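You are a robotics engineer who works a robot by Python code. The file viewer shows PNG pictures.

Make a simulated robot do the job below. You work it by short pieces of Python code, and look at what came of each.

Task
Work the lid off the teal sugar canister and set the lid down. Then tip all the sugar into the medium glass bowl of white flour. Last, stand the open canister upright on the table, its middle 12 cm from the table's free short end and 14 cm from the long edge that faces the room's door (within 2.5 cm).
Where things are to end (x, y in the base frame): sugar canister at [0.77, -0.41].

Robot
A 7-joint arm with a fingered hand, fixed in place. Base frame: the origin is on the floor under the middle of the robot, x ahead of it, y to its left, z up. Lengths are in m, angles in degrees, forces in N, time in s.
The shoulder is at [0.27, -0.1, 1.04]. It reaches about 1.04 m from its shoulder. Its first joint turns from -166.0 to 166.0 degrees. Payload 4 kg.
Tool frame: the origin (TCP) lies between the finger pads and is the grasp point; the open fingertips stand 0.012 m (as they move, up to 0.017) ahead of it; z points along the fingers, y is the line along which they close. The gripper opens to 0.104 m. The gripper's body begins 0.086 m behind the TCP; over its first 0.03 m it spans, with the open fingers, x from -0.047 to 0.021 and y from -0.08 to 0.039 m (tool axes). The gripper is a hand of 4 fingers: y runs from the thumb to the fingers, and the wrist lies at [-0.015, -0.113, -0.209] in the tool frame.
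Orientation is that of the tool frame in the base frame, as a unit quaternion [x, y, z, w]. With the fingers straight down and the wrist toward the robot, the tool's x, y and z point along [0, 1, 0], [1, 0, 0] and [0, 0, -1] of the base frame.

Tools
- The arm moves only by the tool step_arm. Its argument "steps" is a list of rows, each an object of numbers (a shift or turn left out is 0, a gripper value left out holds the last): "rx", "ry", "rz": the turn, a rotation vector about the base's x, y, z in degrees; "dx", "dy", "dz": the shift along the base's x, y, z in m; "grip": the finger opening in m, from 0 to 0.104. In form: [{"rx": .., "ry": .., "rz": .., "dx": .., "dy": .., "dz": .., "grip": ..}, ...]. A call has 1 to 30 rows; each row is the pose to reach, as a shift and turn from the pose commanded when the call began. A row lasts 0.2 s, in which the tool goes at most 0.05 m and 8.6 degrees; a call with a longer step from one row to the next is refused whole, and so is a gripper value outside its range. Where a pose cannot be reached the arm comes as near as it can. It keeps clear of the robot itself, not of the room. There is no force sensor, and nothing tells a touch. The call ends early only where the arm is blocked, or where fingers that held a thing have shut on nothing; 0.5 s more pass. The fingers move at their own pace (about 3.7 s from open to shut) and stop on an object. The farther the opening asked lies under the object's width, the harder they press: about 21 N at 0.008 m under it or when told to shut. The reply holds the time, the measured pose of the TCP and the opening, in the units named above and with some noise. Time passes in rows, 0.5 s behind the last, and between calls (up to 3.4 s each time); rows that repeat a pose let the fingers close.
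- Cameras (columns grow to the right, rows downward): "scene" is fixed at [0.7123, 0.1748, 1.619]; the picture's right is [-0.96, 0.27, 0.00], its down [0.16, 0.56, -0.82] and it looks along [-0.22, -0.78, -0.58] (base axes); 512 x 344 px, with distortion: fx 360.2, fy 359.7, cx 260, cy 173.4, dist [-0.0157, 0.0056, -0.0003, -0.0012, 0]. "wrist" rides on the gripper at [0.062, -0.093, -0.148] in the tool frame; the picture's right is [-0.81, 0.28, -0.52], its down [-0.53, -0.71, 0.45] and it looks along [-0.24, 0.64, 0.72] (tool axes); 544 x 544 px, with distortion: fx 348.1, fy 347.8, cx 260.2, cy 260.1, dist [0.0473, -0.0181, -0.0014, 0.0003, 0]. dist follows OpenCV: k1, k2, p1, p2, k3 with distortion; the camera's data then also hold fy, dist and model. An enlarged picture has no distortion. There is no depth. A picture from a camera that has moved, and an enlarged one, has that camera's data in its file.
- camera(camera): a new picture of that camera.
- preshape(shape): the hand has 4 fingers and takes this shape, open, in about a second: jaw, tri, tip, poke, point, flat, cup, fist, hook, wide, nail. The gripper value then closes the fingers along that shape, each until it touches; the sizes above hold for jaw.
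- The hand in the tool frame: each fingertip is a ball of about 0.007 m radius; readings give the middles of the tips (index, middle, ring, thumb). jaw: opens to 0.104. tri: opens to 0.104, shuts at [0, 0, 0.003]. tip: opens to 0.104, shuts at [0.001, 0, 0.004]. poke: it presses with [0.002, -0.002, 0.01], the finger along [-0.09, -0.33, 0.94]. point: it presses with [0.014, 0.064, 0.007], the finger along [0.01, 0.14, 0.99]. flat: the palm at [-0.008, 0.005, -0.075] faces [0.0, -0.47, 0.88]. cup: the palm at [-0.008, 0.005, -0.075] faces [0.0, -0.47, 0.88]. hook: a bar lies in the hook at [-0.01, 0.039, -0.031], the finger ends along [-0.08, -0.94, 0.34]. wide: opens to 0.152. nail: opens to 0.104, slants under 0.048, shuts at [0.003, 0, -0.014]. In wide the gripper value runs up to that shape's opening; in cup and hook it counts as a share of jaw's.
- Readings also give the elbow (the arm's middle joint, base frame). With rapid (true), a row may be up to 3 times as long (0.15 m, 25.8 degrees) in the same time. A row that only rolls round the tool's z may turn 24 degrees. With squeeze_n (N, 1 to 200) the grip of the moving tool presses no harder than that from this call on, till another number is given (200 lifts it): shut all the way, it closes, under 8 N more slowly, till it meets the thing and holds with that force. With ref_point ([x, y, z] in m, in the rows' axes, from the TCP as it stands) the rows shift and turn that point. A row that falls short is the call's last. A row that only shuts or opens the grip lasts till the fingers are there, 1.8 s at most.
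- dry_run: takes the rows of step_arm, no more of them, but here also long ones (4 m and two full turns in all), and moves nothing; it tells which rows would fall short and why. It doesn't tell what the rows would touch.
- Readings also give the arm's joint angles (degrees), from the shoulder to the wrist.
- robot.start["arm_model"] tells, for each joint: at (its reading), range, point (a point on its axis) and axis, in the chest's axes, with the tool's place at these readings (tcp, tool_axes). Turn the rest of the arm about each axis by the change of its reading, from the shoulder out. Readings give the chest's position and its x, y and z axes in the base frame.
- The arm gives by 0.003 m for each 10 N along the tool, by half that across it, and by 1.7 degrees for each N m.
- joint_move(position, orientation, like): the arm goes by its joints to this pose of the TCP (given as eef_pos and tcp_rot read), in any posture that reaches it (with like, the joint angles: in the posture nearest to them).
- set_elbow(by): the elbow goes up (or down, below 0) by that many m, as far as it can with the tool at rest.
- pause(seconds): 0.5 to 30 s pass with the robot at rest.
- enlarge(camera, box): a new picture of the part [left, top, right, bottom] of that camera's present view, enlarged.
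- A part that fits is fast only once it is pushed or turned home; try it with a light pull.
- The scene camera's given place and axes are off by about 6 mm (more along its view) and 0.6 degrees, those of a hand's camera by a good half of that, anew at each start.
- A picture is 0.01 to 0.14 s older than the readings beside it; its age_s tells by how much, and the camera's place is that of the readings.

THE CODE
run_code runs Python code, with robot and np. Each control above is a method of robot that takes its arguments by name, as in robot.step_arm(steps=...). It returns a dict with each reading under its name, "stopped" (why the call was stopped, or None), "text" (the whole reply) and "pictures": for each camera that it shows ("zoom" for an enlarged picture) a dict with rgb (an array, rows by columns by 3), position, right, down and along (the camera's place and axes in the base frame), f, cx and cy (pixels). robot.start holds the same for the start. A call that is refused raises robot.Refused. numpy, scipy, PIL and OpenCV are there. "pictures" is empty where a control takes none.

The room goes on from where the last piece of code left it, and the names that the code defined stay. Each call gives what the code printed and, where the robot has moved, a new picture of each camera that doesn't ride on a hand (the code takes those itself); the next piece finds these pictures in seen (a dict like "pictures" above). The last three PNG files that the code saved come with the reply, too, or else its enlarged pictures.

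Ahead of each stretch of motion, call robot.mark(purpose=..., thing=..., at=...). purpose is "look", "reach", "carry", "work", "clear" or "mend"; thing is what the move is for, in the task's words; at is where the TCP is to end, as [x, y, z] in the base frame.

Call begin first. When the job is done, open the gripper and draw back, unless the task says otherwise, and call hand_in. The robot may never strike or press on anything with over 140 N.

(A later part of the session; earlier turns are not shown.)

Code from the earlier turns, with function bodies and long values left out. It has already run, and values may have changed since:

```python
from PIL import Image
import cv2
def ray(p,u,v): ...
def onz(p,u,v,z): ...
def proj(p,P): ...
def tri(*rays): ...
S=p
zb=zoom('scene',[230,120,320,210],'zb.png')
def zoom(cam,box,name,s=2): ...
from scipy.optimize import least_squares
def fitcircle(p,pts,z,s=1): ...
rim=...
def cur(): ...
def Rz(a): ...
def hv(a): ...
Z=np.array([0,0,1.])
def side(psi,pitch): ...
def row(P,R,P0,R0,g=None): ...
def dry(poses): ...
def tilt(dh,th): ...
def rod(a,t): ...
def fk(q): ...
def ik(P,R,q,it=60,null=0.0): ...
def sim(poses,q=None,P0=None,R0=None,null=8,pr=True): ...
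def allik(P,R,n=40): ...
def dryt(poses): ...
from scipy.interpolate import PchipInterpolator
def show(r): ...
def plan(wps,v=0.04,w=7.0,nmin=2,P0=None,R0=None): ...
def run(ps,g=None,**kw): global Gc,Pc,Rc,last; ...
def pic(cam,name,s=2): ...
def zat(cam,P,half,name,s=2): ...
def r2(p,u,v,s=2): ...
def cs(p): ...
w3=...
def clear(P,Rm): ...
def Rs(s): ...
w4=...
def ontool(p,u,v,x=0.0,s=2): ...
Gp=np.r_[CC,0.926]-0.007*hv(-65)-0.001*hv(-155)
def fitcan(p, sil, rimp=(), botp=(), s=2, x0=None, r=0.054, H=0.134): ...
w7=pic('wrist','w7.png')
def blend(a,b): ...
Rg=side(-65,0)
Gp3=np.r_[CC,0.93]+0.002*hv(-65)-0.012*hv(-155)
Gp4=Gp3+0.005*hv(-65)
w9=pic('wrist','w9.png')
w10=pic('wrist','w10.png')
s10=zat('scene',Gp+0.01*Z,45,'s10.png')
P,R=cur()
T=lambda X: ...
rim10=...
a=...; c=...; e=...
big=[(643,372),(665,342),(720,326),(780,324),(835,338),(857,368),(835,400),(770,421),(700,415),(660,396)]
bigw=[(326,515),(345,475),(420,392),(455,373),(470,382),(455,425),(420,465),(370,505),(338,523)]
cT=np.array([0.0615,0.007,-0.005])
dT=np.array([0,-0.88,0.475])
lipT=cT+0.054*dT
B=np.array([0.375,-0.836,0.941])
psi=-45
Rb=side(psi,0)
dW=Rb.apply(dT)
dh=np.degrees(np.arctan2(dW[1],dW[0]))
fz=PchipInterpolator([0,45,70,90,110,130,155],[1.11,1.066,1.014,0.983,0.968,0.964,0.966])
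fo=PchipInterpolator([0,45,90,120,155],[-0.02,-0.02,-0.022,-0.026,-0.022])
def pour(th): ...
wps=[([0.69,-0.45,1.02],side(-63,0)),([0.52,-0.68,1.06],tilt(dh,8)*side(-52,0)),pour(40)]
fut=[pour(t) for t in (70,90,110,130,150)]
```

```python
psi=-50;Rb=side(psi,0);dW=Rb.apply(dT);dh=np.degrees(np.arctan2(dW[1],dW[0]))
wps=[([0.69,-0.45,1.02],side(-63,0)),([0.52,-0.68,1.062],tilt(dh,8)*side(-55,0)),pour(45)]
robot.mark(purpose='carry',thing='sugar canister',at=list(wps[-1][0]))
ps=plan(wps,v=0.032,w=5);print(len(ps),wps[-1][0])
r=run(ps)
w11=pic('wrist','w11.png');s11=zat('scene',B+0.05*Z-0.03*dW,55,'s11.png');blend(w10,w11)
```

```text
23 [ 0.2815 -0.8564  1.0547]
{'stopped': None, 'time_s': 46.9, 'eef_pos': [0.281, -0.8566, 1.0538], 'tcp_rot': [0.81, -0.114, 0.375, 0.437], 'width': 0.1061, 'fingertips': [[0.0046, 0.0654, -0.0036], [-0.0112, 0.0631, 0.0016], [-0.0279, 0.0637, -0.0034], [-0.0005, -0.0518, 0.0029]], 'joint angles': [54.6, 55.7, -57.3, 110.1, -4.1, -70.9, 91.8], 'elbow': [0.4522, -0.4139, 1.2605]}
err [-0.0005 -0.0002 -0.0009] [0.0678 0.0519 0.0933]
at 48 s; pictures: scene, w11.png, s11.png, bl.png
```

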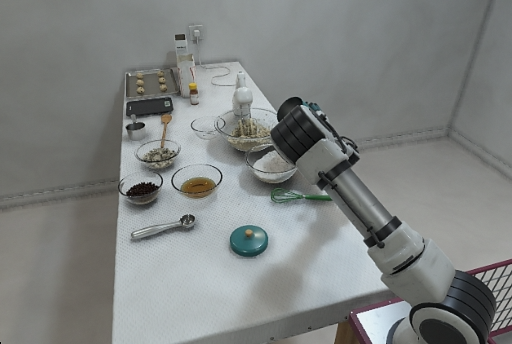

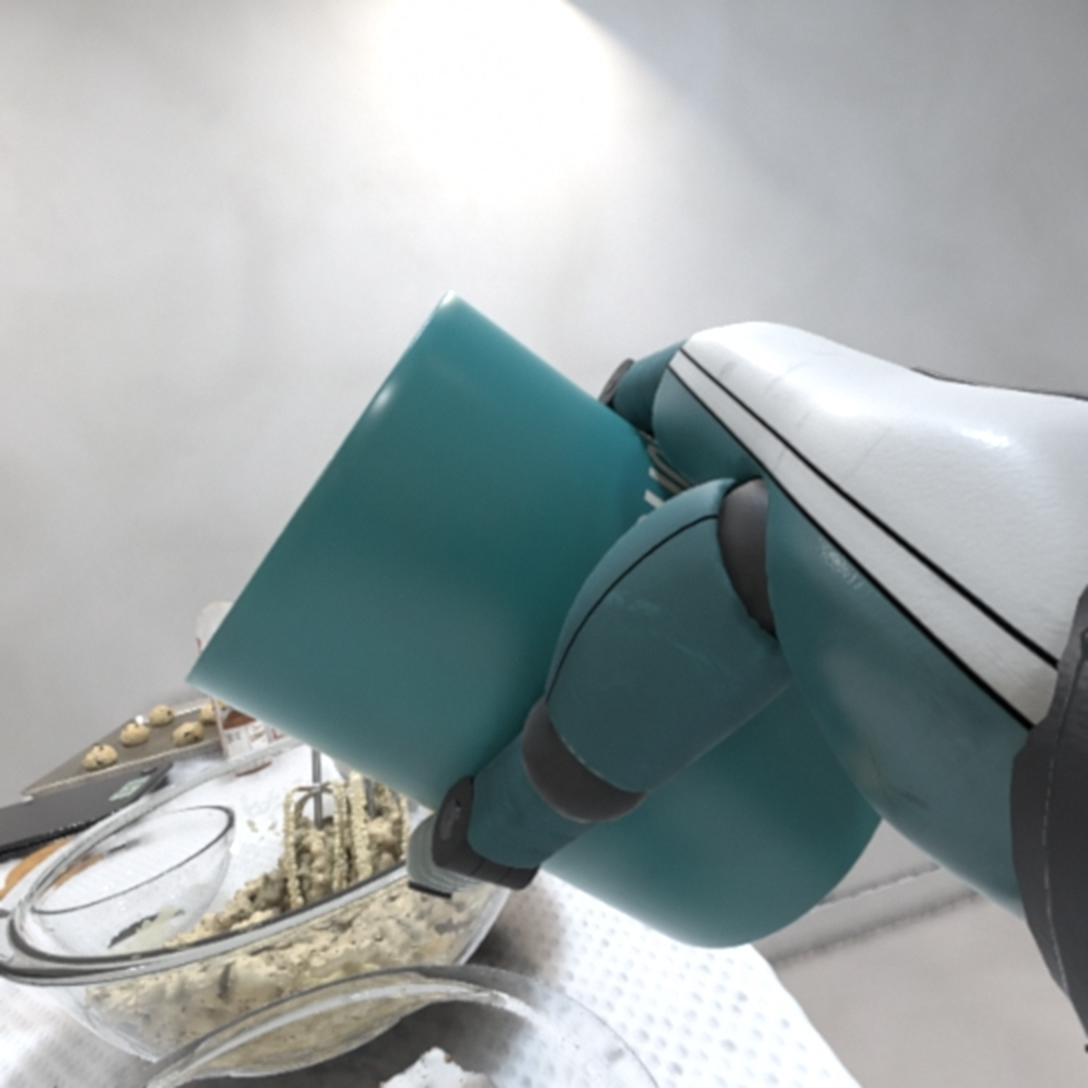

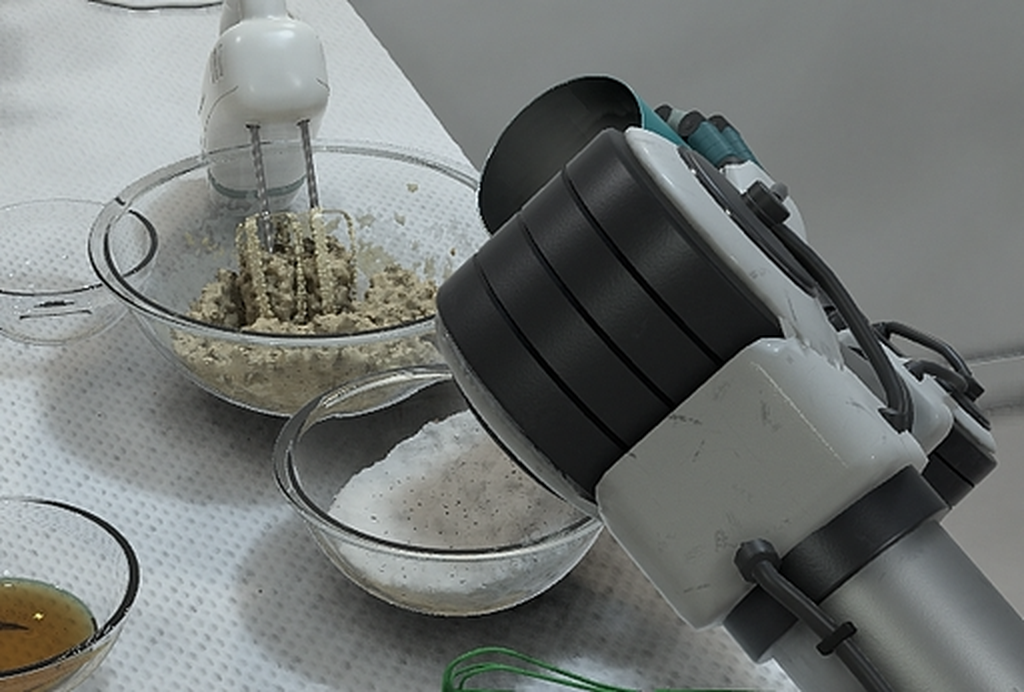

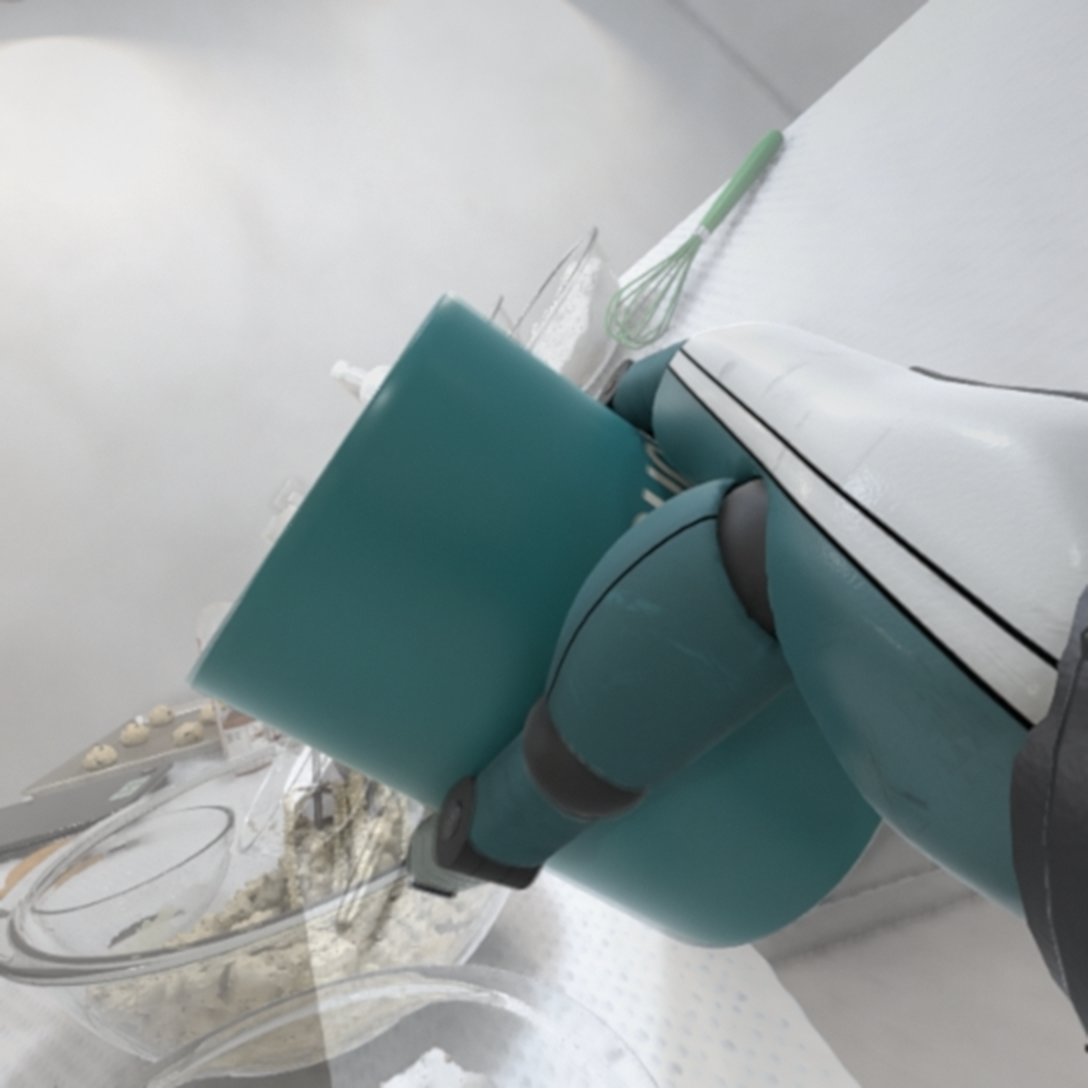

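```python
robot.mark(purpose='work',thing='sugar into the bowl of flour',at=list(pour(145)[0]))
r=run([pour(t) for t in (48,53,58,63,68,72,76,79,82,84,85)])
w12=pic('wrist','w12.png');s12=zat('scene',B+0.03*Z-0.02*dW,48,'s12.png')
def overlay(p,name,s=2):
    im=np.array(Image.fromarray(p['rgb']).resize((p['rgb'].shape[1]*s,p['rgb'].shape[0]*s),Image.LANCZOS))
    t=np.linspace(0,2*np.pi,60);P,R=cur()
    for Q,col in ((B+0.102*np.c_[np.cos(t),np.sin(t),0*t],(255,0,0)),(P+R.apply(cT+0.054*np.c_[0*t,np.cos(t),np.sin(t)]),(255,255,0)),(B[None],(0,0,255))):
        for u,v in proj(p,Q): 
            if abs(u)<2000 and abs(v)<2000: cv2.circle(im,(int(u*s),int(v*s)),2,col,-1)
    Image.fromarray(im).save(name)
overlay(w12,'w12.png')
```

```text
{'stopped': None, 'time_s': 50.1, 'eef_pos': [0.29, -0.856, 1.0285], 'tcp_rot': [0.856, 0.064, 0.089, 0.506], 'width': 0.1061, 'fingertips': [[0.0046, 0.0654, -0.0036], [-0.0112, 0.0631, 0.0016], [-0.0279, 0.0637, -0.0034], [-0.0005, -0.0518, 0.0029]], 'joint angles': [48.2, 68.3, -69.5, 110.3, 1.1, -78.0, 66.3], 'elbow': [0.5073, -0.4238, 1.1853]}
err [-0.0001 -0.0014 -0.0005] [-0.0383 -0.0299 -0.0934]
at 51 s; pictures: scene, s12.png, w12.png
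```

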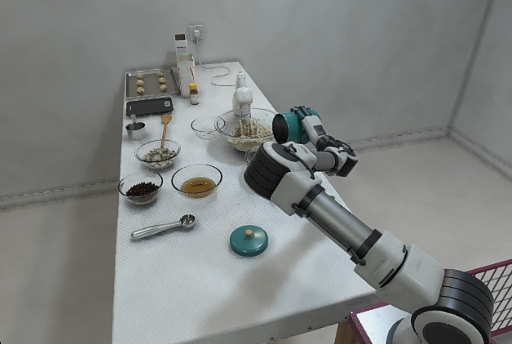

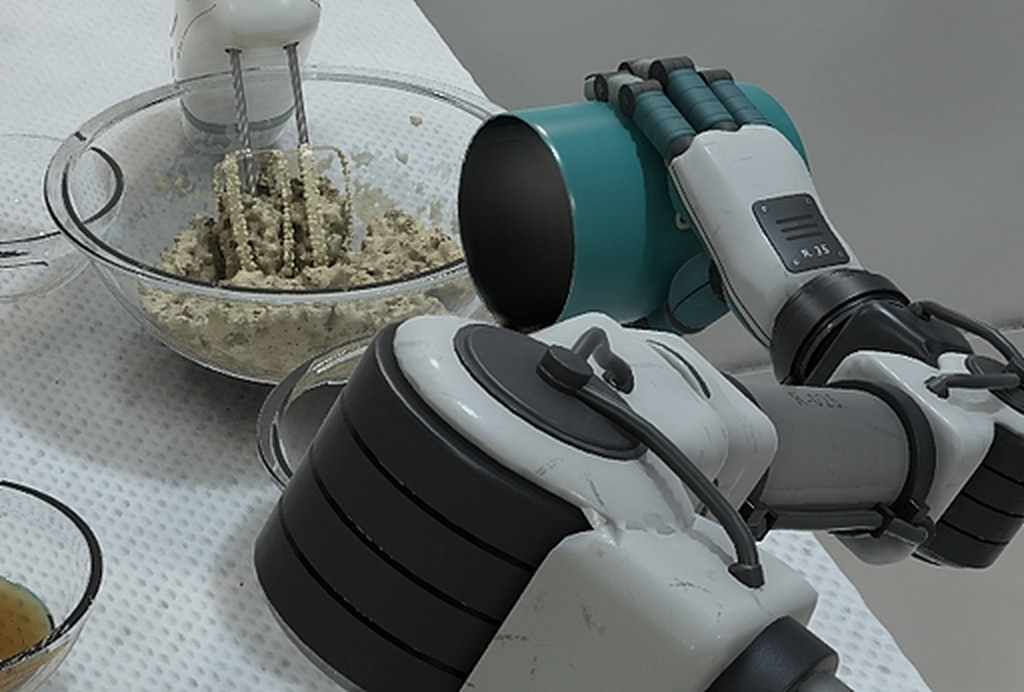

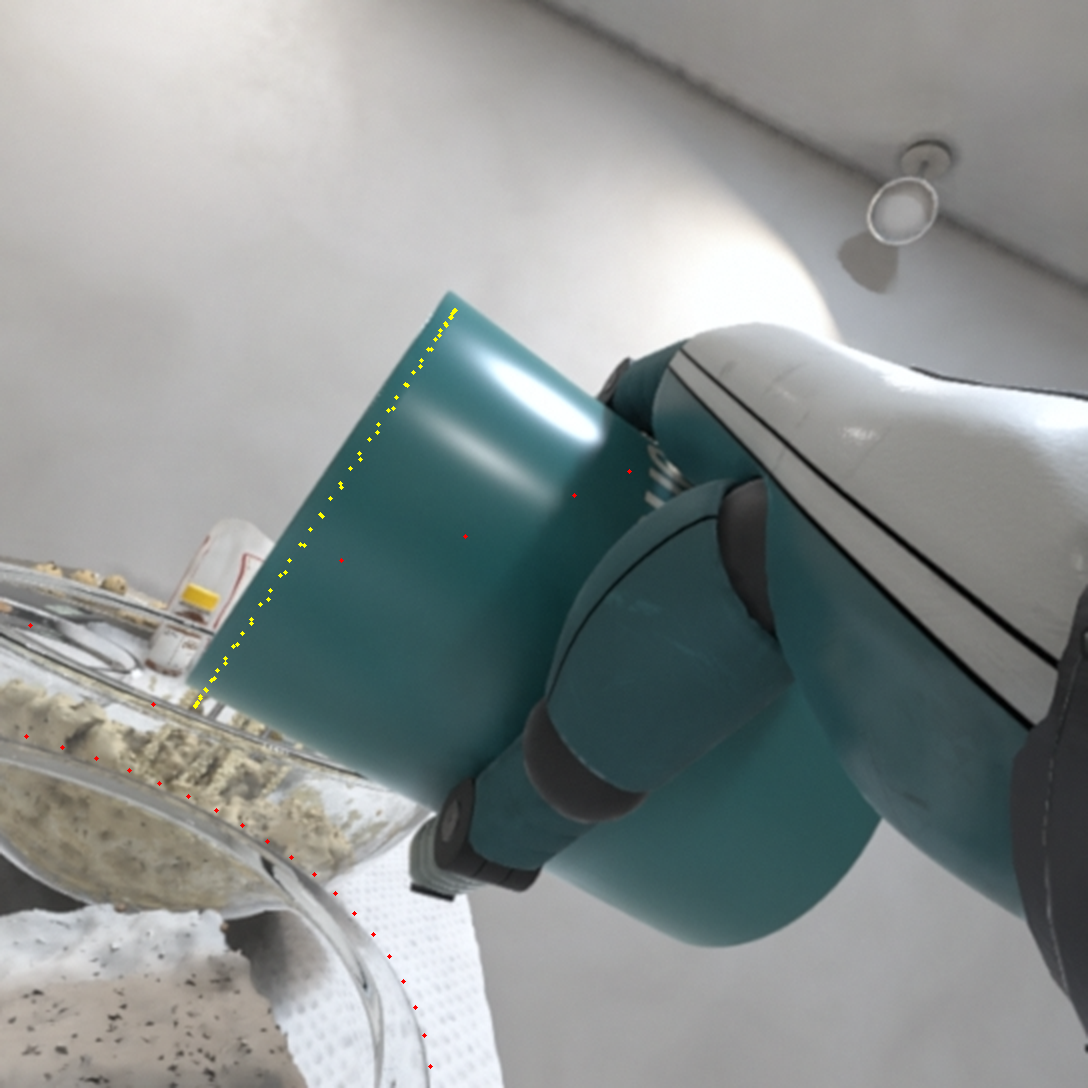

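```python
obs=[(cs(zb),rim,1),(w3,[(733,125),(757,97),(800,111),(860,156),(920,222),(965,288),(992,340),(995,375),(895,360),(835,308),(775,236),(742,172)],2),(w4,[(437,490),(455,448),(490,408),(525,380),(558,367),(572,385),(450,503)],2),
 (w11,[(165,1060),(240,1015),(330,982),(430,964),(520,972),(600,1020),(655,1085)],2),(w12,[(5,741),(100,772),(200,820),(300,872),(370,935),(415,1010),(430,1080)],2),(w7,[(562,239),(431,405),(500,308),(515,315)],2)]
t=np.linspace(0,2*np.pi,3000);U=np.c_[np.cos(t),np.sin(t),0*t]
def res(x):
    out=[]
    for p,pts,s in obs:
        for uv in pts:
            o,d=r2(p,*uv,s);Q=x[:3]+x[3]*U-o;dd=np.linalg.norm(np.cross(Q,d),axis=1);out.append(dd.min())
    return out
f=least_squares(res,[0.375,-0.836,0.941,0.102],diff_step=1e-3);print(f.x,np.round(np.array(f.fun)*1000))
```

```text
[ 0.3737 -0.8373  0.9392  0.1028] [1. 1. 2. 2. 1. 1. 0. 0. 0. 0. 0. 1. 3. 3. 2. 2. 1. 0. 0. 2. 1. 3. 4. 3.
 0. 2. 3. 4. 4. 3. 4. 0. 1. 1. 1. 2. 0. 0. 1. 2. 3. 1. 0. 1. 1. 3. 3. 5.
 6.]
at 51 s; pictures: none, as the robot has not moved
```

```python
r=run([pour(t) for t in np.linspace(85,115,21)[1:]])
w13=pic('wrist','w13.png');s13=zat('scene',B+0.03*Z-0.02*dW,48,'s13.png')
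```

```text
{'stopped': None, 'time_s': 55.3, 'eef_pos': [0.3145, -0.8488, 1.0323], 'tcp_rot': [0.823, 0.196, -0.134, 0.516], 'width': 0.1029, 'fingertips': [[0.0049, 0.0657, -0.0012], [-0.011, 0.0628, 0.0031], [-0.0278, 0.0622, -0.0011], [0.0027, -0.0524, 0.0032]], 'joint angles': [42.0, 77.2, -79.8, 111.6, 2.8, -79.3, 48.8], 'elbow': [0.5527, -0.4058, 1.1246]}
err [ 0.0003  0.0008 -0.0014] [0.068  0.0293 0.062 ]
at 56 s; pictures: scene, w13.png, s13.png
```

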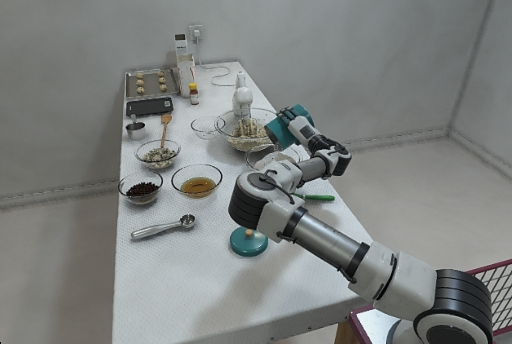

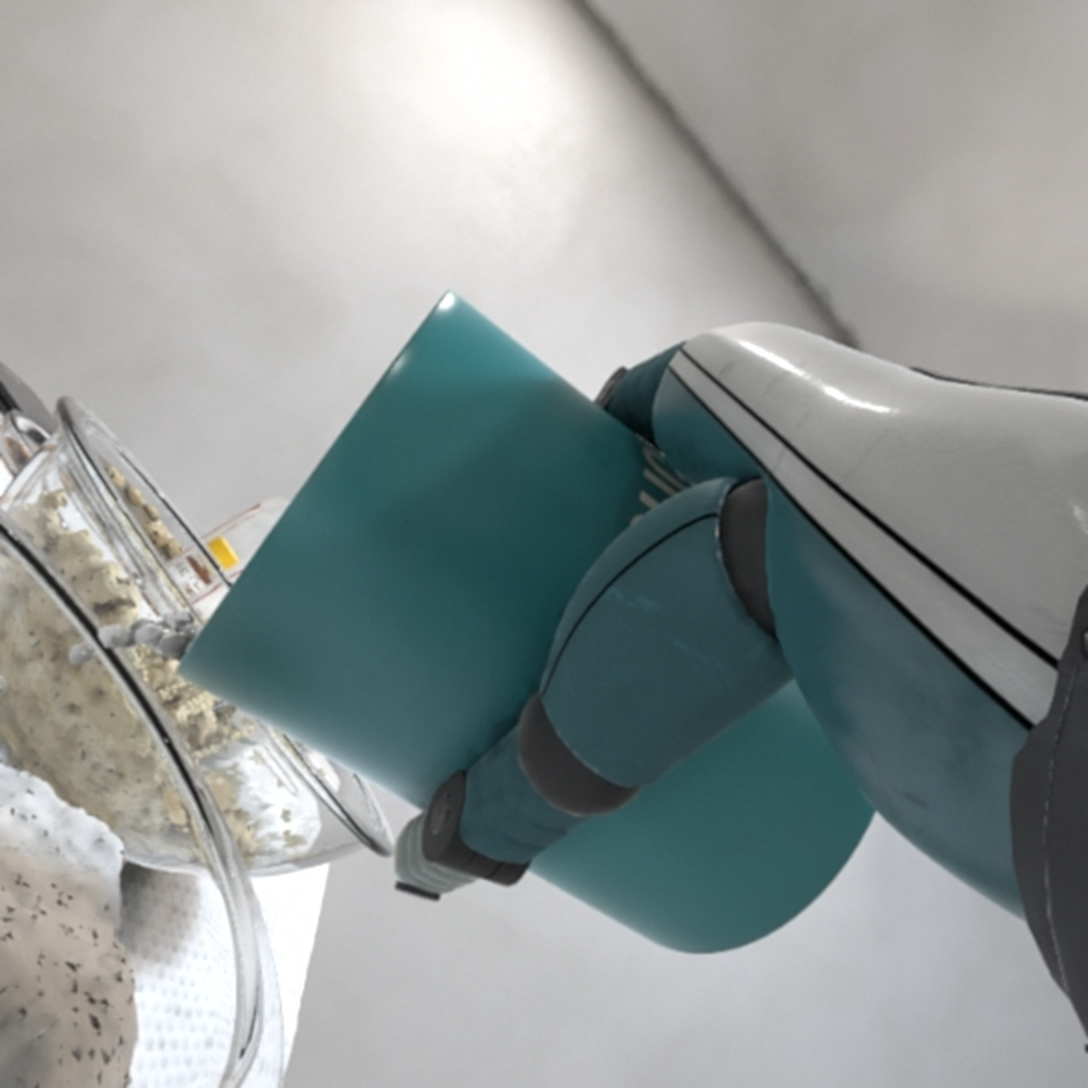

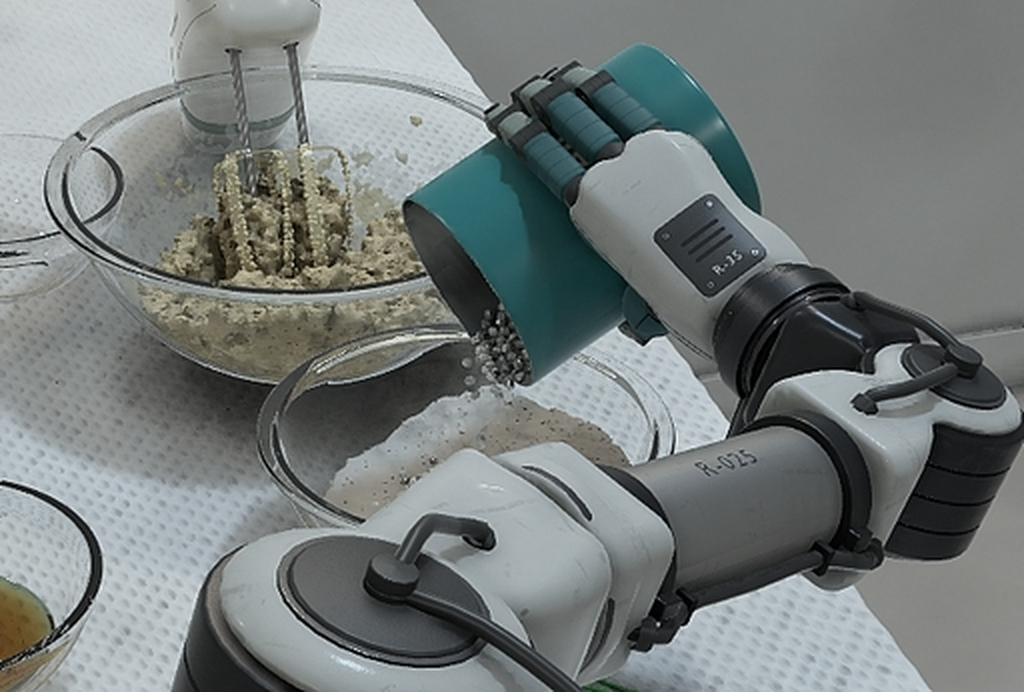

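```python
r=run([pour(t) for t in np.linspace(115,135,15)[1:]])
w14=pic('wrist','w14.png');s14=zat('scene',B+0.03*Z-0.02*dW,48,'s14.png');blend(w13,w14)
```

```text
{'stopped': None, 'time_s': 62.6, 'eef_pos': [0.3399, -0.8442, 1.039], 'tcp_rot': [0.769, 0.276, -0.28, 0.505], 'width': 0.1029, 'fingertips': [[0.0049, 0.0657, -0.0012], [-0.011, 0.0628, 0.0031], [-0.0278, 0.0622, -0.0011], [0.0027, -0.0524, 0.0032]], 'joint angles': [37.2, 83.5, -86.6, 112.7, 3.1, -78.1, 37.5], 'elbow': [0.5808, -0.387, 1.0842]}
err [ 0.0006  0.0003 -0.0007] [-0.1101  0.1108  0.0193]
at 63 s; pictures: scene, w14.png, s14.png, bl.png
```

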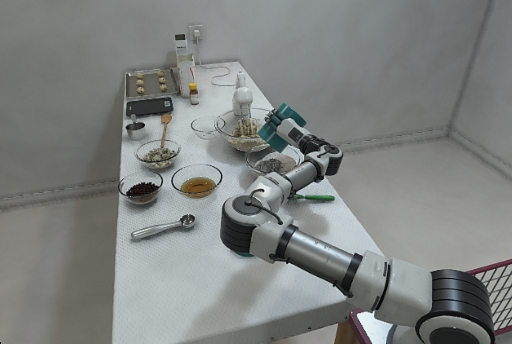

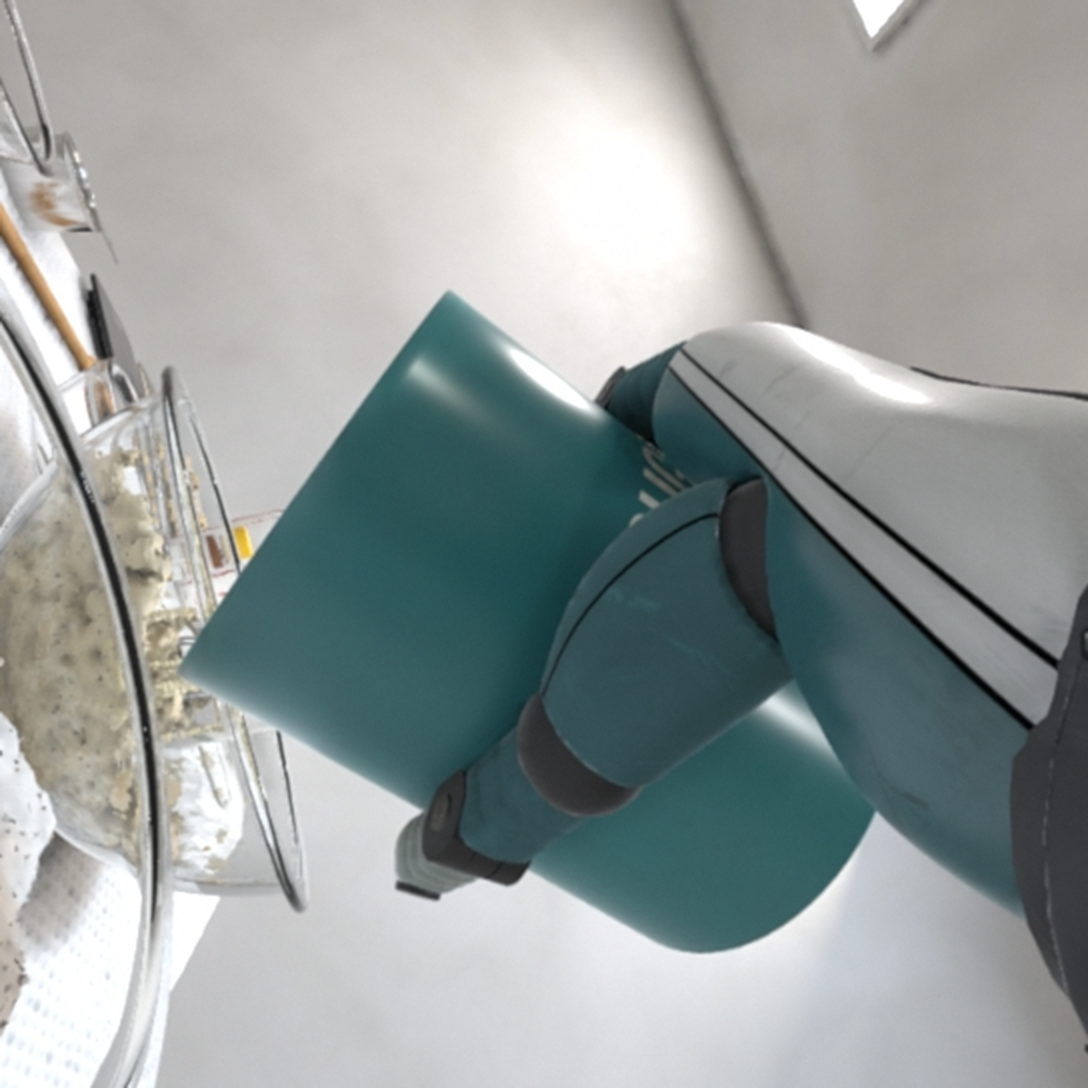

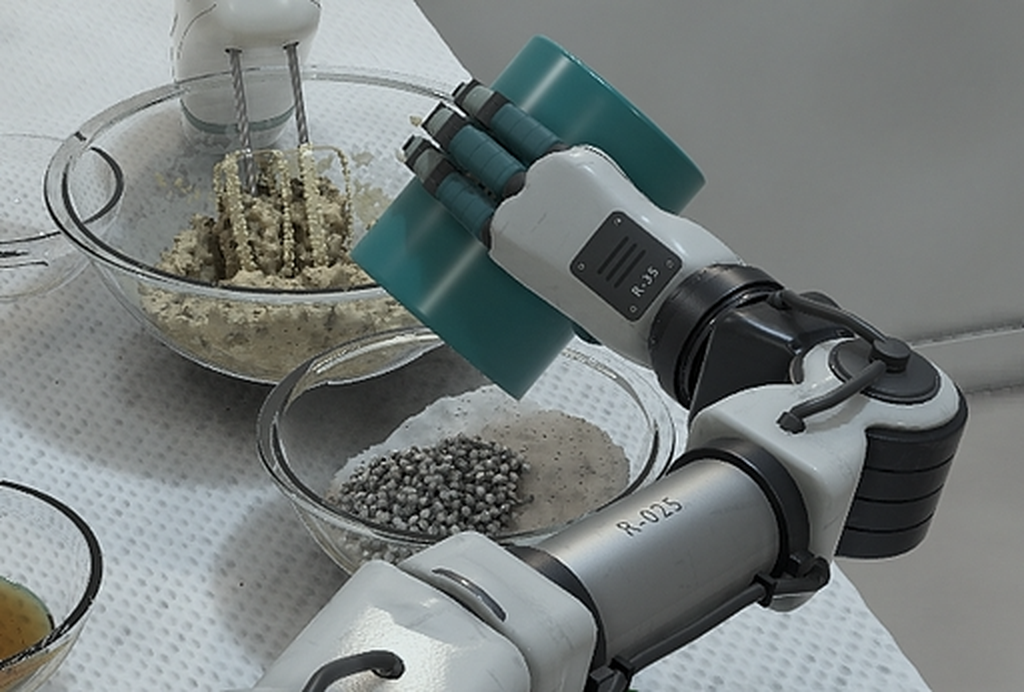

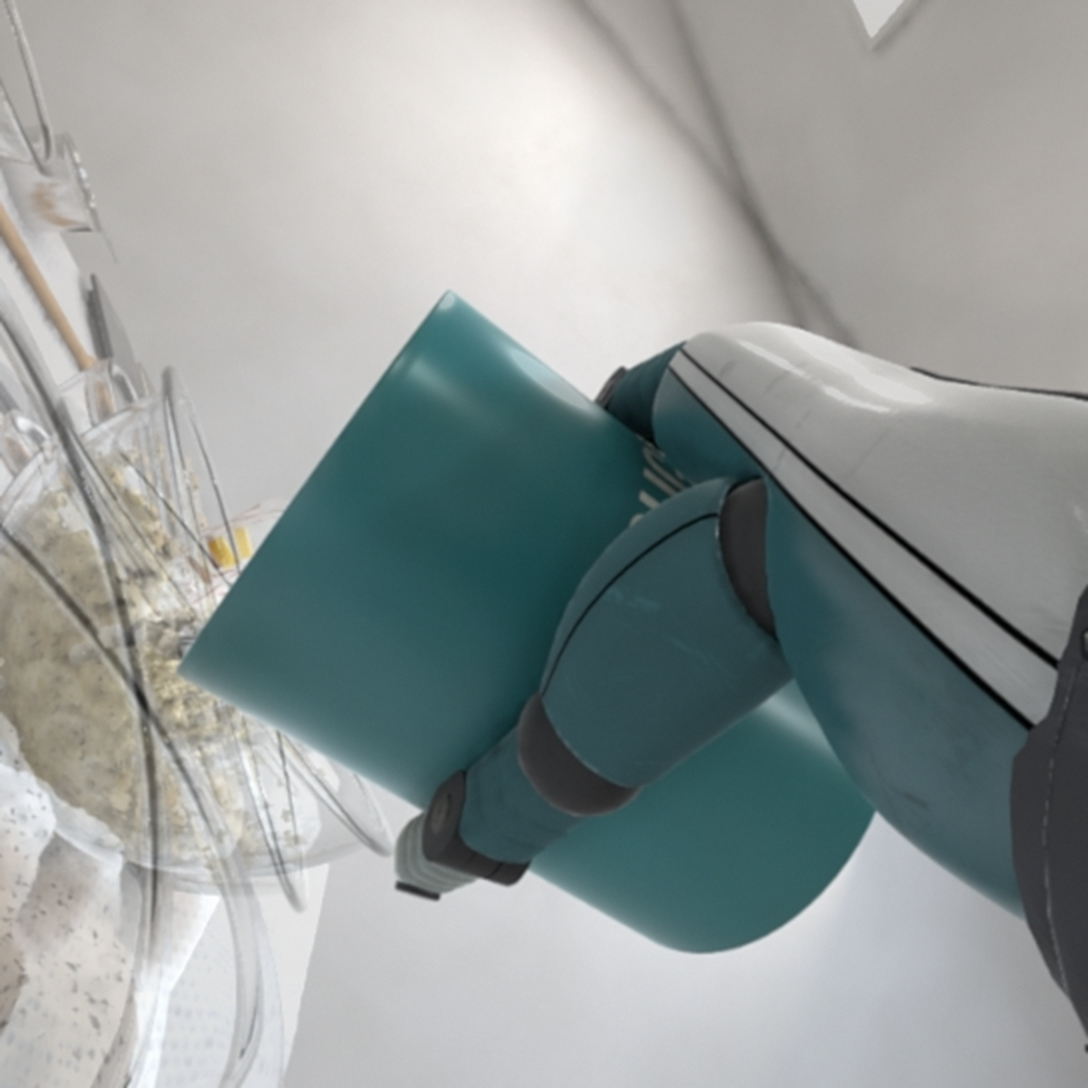

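```python
r=run([pour(t) for t in (137,141,145,148,149)])
s15=zat('scene',B+0.01*Z-0.0*dW,48,'s15.png')
Rf=side(-62,0);F=np.array([0.77,-0.41,0.93])-Rf.apply([0,0.007,-0.002])
back=[pour(t) for t in (146,140,133,126,119,112,105,98,91,84,77,70,63,56)]
wps=[(pour(40)[0]+[0.04,0.04,0.008],pour(40)[1]),([0.53,-0.66,1.06],tilt(dh,10)*side(-55,0)),(F+[-0.03,-0.03,0.07],Rf),(F+0.015*Z,Rf)]
ps=back+plan(wps,v=0.034,w=6.5,P0=back[-1][0],R0=back[-1][1]);print(len(ps))
o=sim(ps,null=0,pr=False);print(o[-1],max(e for q,e in o),min(fk(q)[2][3][2] for q,e in o))
robot.mark(purpose='carry',thing='sugar canister',at=list(F))
r=run(back);s16=zat('scene',B+0.05*Z-0.02*dW,55,'s16.png')
r=run(ps[len(back):])
w17=robot.camera(camera='wrist')['pictures']['wrist']
s17=zat('scene',F+0.02*Z,48,'s17.png')
```

```text
{'stopped': None, 'time_s': 64.0, 'eef_pos': [0.3592, -0.8404, 1.0412], 'tcp_rot': [0.718, 0.327, -0.375, 0.486], 'width': 0.1029, 'fingertips': [[0.0049, 0.0657, -0.0012], [-0.011, 0.0628, 0.0031], [-0.0278, 0.0622, -0.0011], [0.0027, -0.0524, 0.0032]], 'joint angles': [34.2, 88.4, -91.2, 113.4, 2.6, -76.7, 30.1], 'elbow': [0.5969, -0.3672, 1.0556]}
err [-0.0003 -0.0001  0.0002] [ 0.069  -0.0085  0.0217]
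37
(array([-10.3542,  54.5034, -23.2159, 109.8972, 101.24  , -74.0091,
        69.6194]), np.float64(1.7813875916617587e-09)) 1.0818617071685912e-08 1.0582965100369754
{'stopped': None, 'time_s': 67.3, 'eef_pos': [0.2798, -0.8558, 1.0491], 'tcp_rot': [0.831, -0.063, 0.301, 0.463], 'width': 0.1027, 'fingertips': [[0.0049, 0.0657, -0.0012], [-0.011, 0.0628, 0.0031], [-0.0278, 0.0622, -0.0011], [0.0018, -0.0522, 0.0044]], 'joint angles': [53.1, 58.9, -60.8, 110.0, -3.0, -73.5, 84.7], 'elbow': [0.468, -0.4181, 1.2426]}
err [-0.0008  0.0007  0.0011] [-0.2674 -0.0341  0.2977]
{'stopped': None, 'time_s': 72.5, 'eef_pos': [0.7769, -0.4086, 0.9463], 'tcp_rot': [0.608, -0.364, 0.606, 0.363], 'width': 0.1021, 'fingertips': [[0.0049, 0.0657, -0.0012], [-0.0114, 0.0616, 0.0039], [-0.0278, 0.0622, -0.0011], [0.0016, -0.0524, 0.0029]], 'joint angles': [-11.3, 53.8, -24.2, 110.8, 101.4, -73.3, 69.6], 'elbow': [0.628, -0.0461, 1.2629]}
err [-0.0002 -0.0001  0.0013] [0.1528 0.0971 0.1697]
at 72 s; pictures: scene, s15.png, s16.png, s17.png
```

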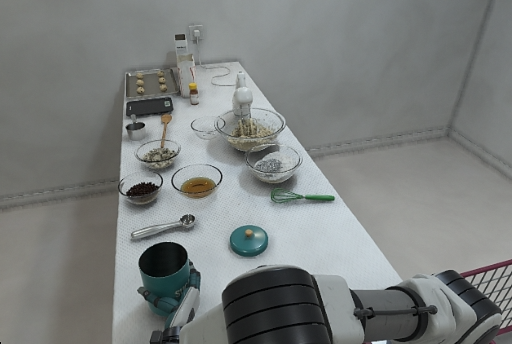

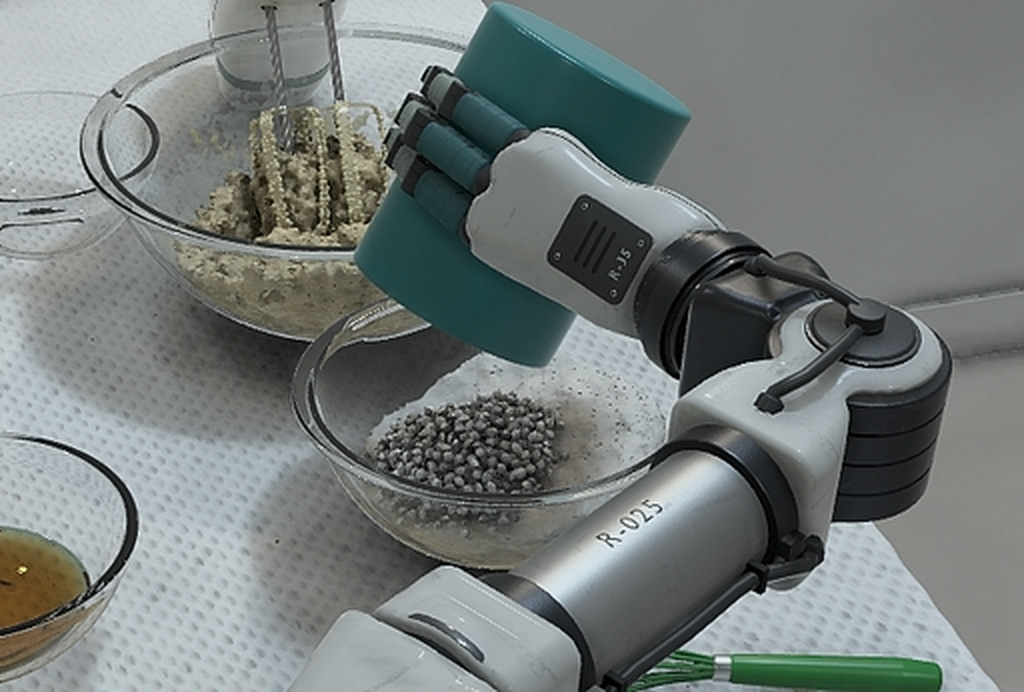

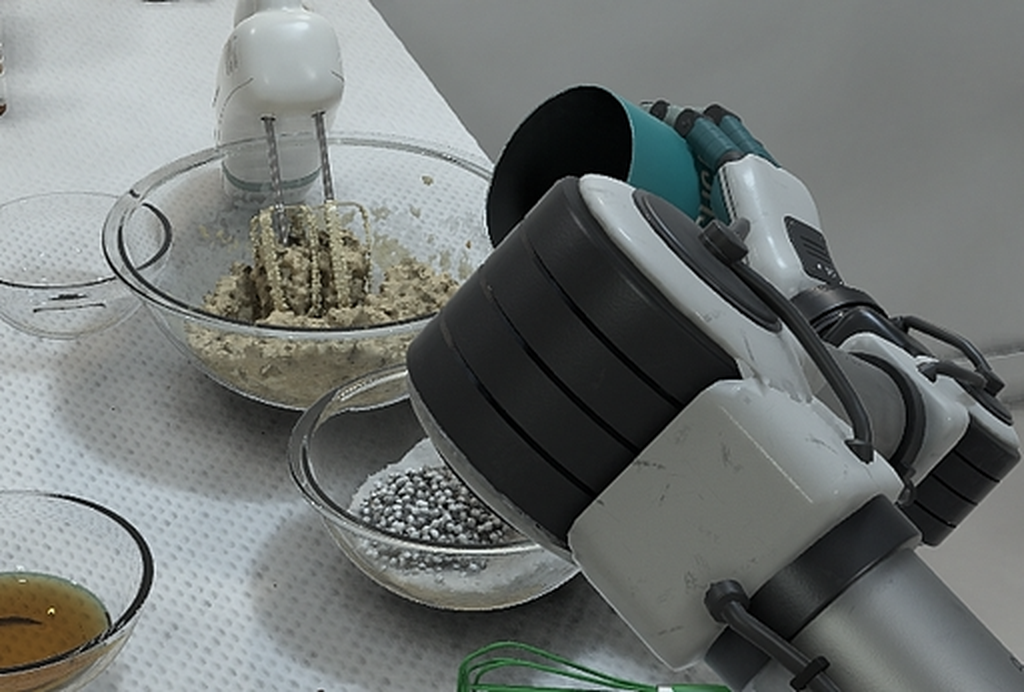

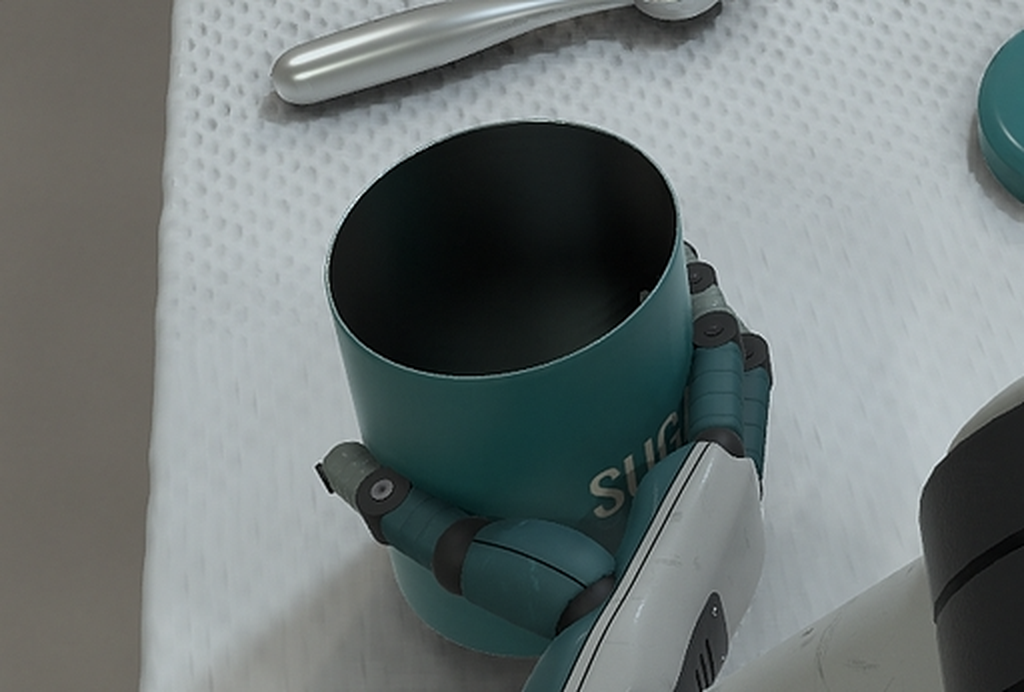

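```python
w17=pic('wrist','w17.png');blend(w9,w17);zb2=zoom('scene',[230,120,320,210],'zb2.png')
```

```text
at 72 s; pictures: w17.png, bl.png, zb2.png
```

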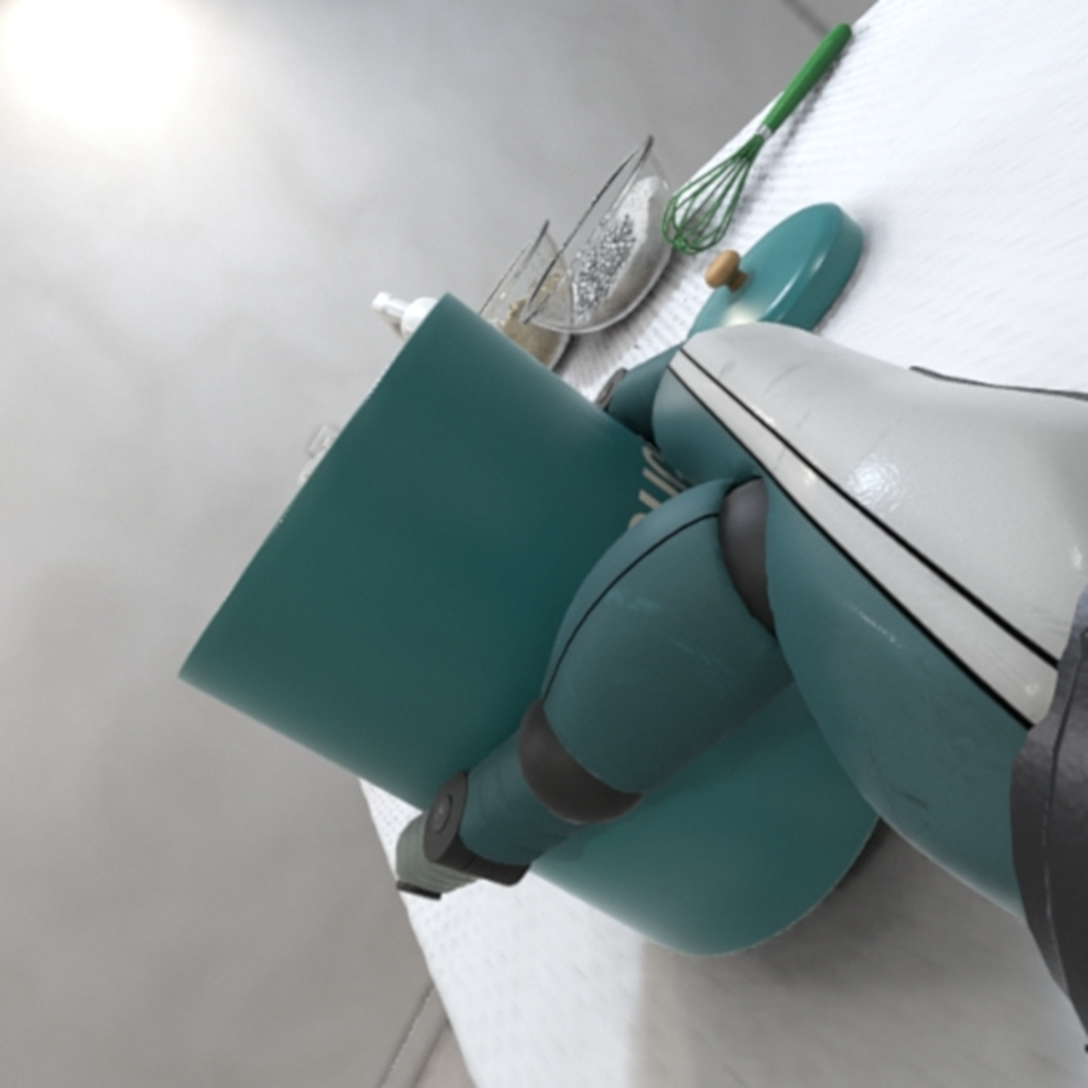

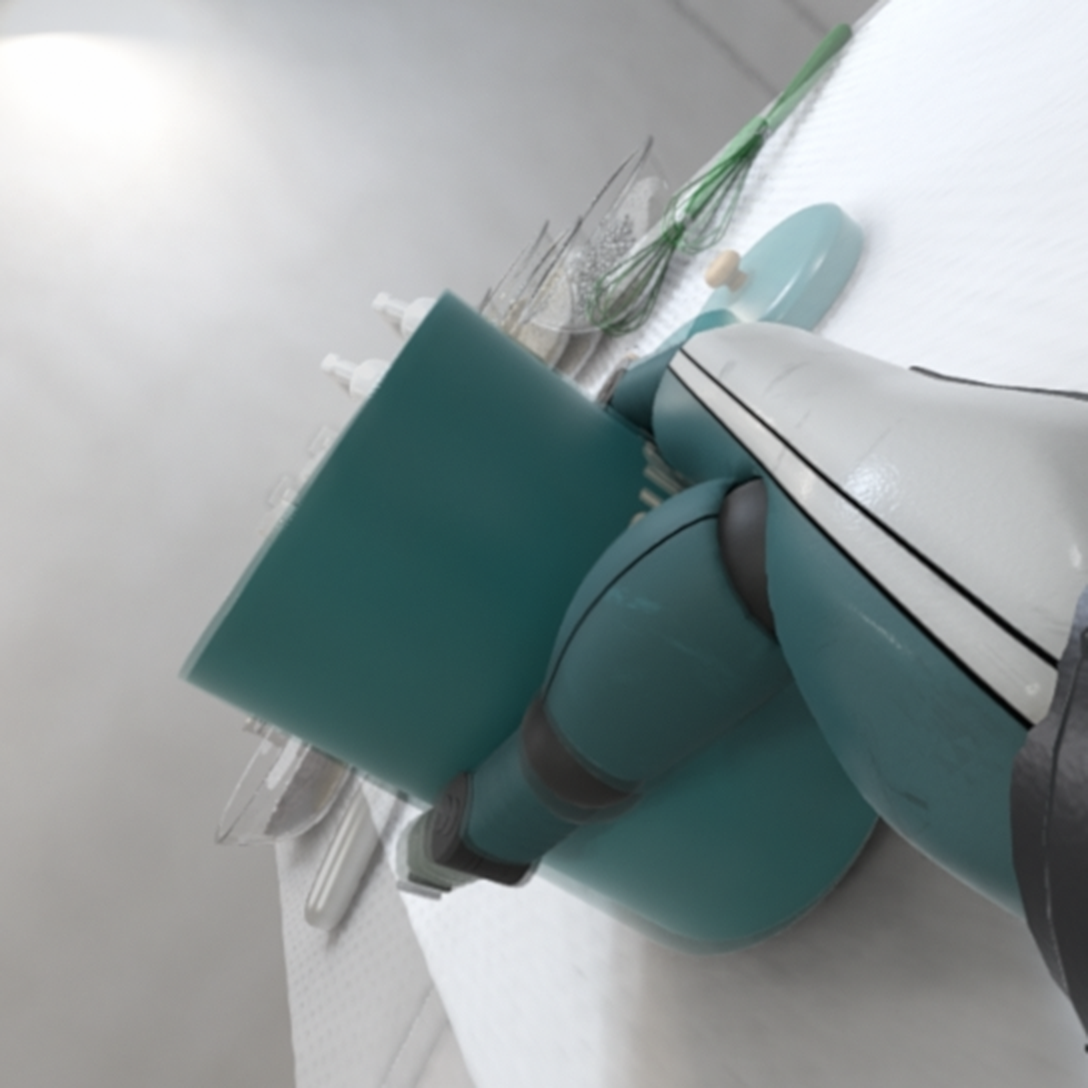

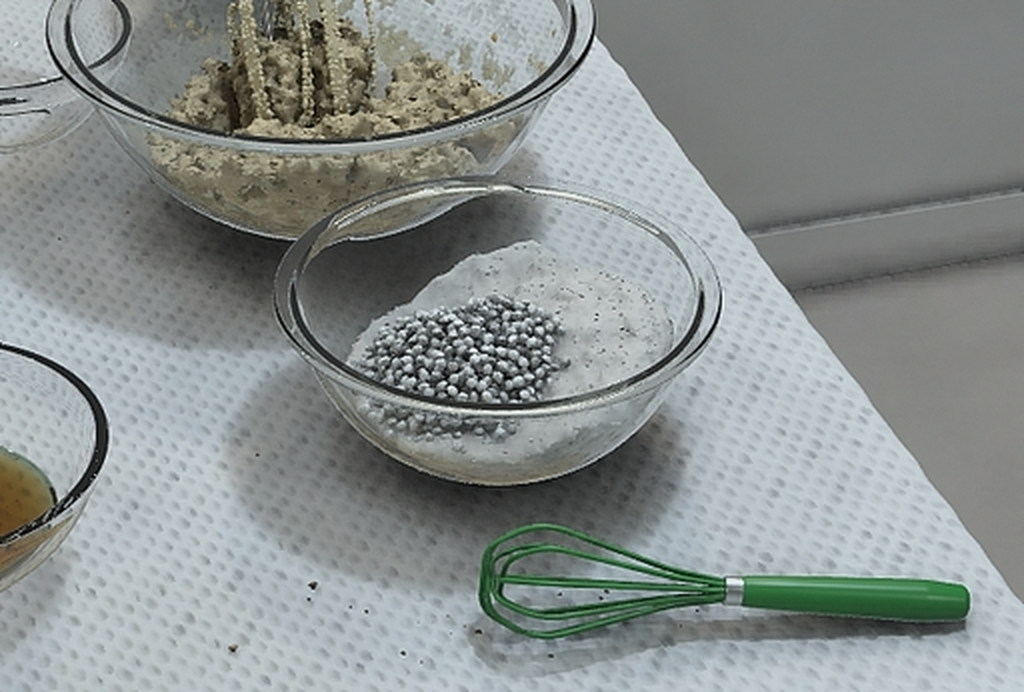

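```python
robot.mark(purpose='carry',thing='sugar canister',at=list(F))
r=run([(F+h*Z,Rf) for h in (0.010,0.005,0.002,0.0,-0.001)])
robot.mark(purpose='clear',thing='sugar canister',at=list(F))
r=run([(F-0.001*Z,Rf)],0.152)
s18=zat('scene',F+0.0*Z,48,'s18.png');w18=pic('wrist','w18.png')
```

```text
{'stopped': None, 'time_s': 73.6, 'eef_pos': [0.7772, -0.4075, 0.9294], 'tcp_rot': [0.609, -0.362, 0.605, 0.364], 'width': 0.1021, 'fingertips': [[0.0068, 0.0655, -0.0014], [-0.011, 0.0629, 0.0038], [-0.0278, 0.0622, -0.0011], [0.0032, -0.0521, 0.0033]], 'joint angles': [-10.9, 55.8, -23.8, 110.1, 101.5, -73.1, 70.7], 'elbow': [0.6363, -0.042, 1.2487]}
err [0.0001 0.001  0.0004] [0.028  0.3612 0.2392]
{'stopped': None, 'time_s': 75.1, 'eef_pos': [0.7771, -0.4083, 0.929], 'tcp_rot': [0.606, -0.364, 0.607, 0.363], 'width': 0.1511, 'fingertips': [[0.0061, 0.0834, -0.0137], [-0.0111, 0.0839, -0.0133], [-0.0282, 0.0842, -0.017], [-0.0003, -0.0842, -0.0146]], 'joint angles': [-10.9, 56.1, -23.8, 109.9, 101.6, -73.1, 70.9], 'elbow': [0.6396, -0.0433, 1.2485]}
err [-0.      0.0002  0.    ] [ 0.0277 -0.1112  0.1281]
at 75 s; pictures: scene, s18.png, w18.png
```

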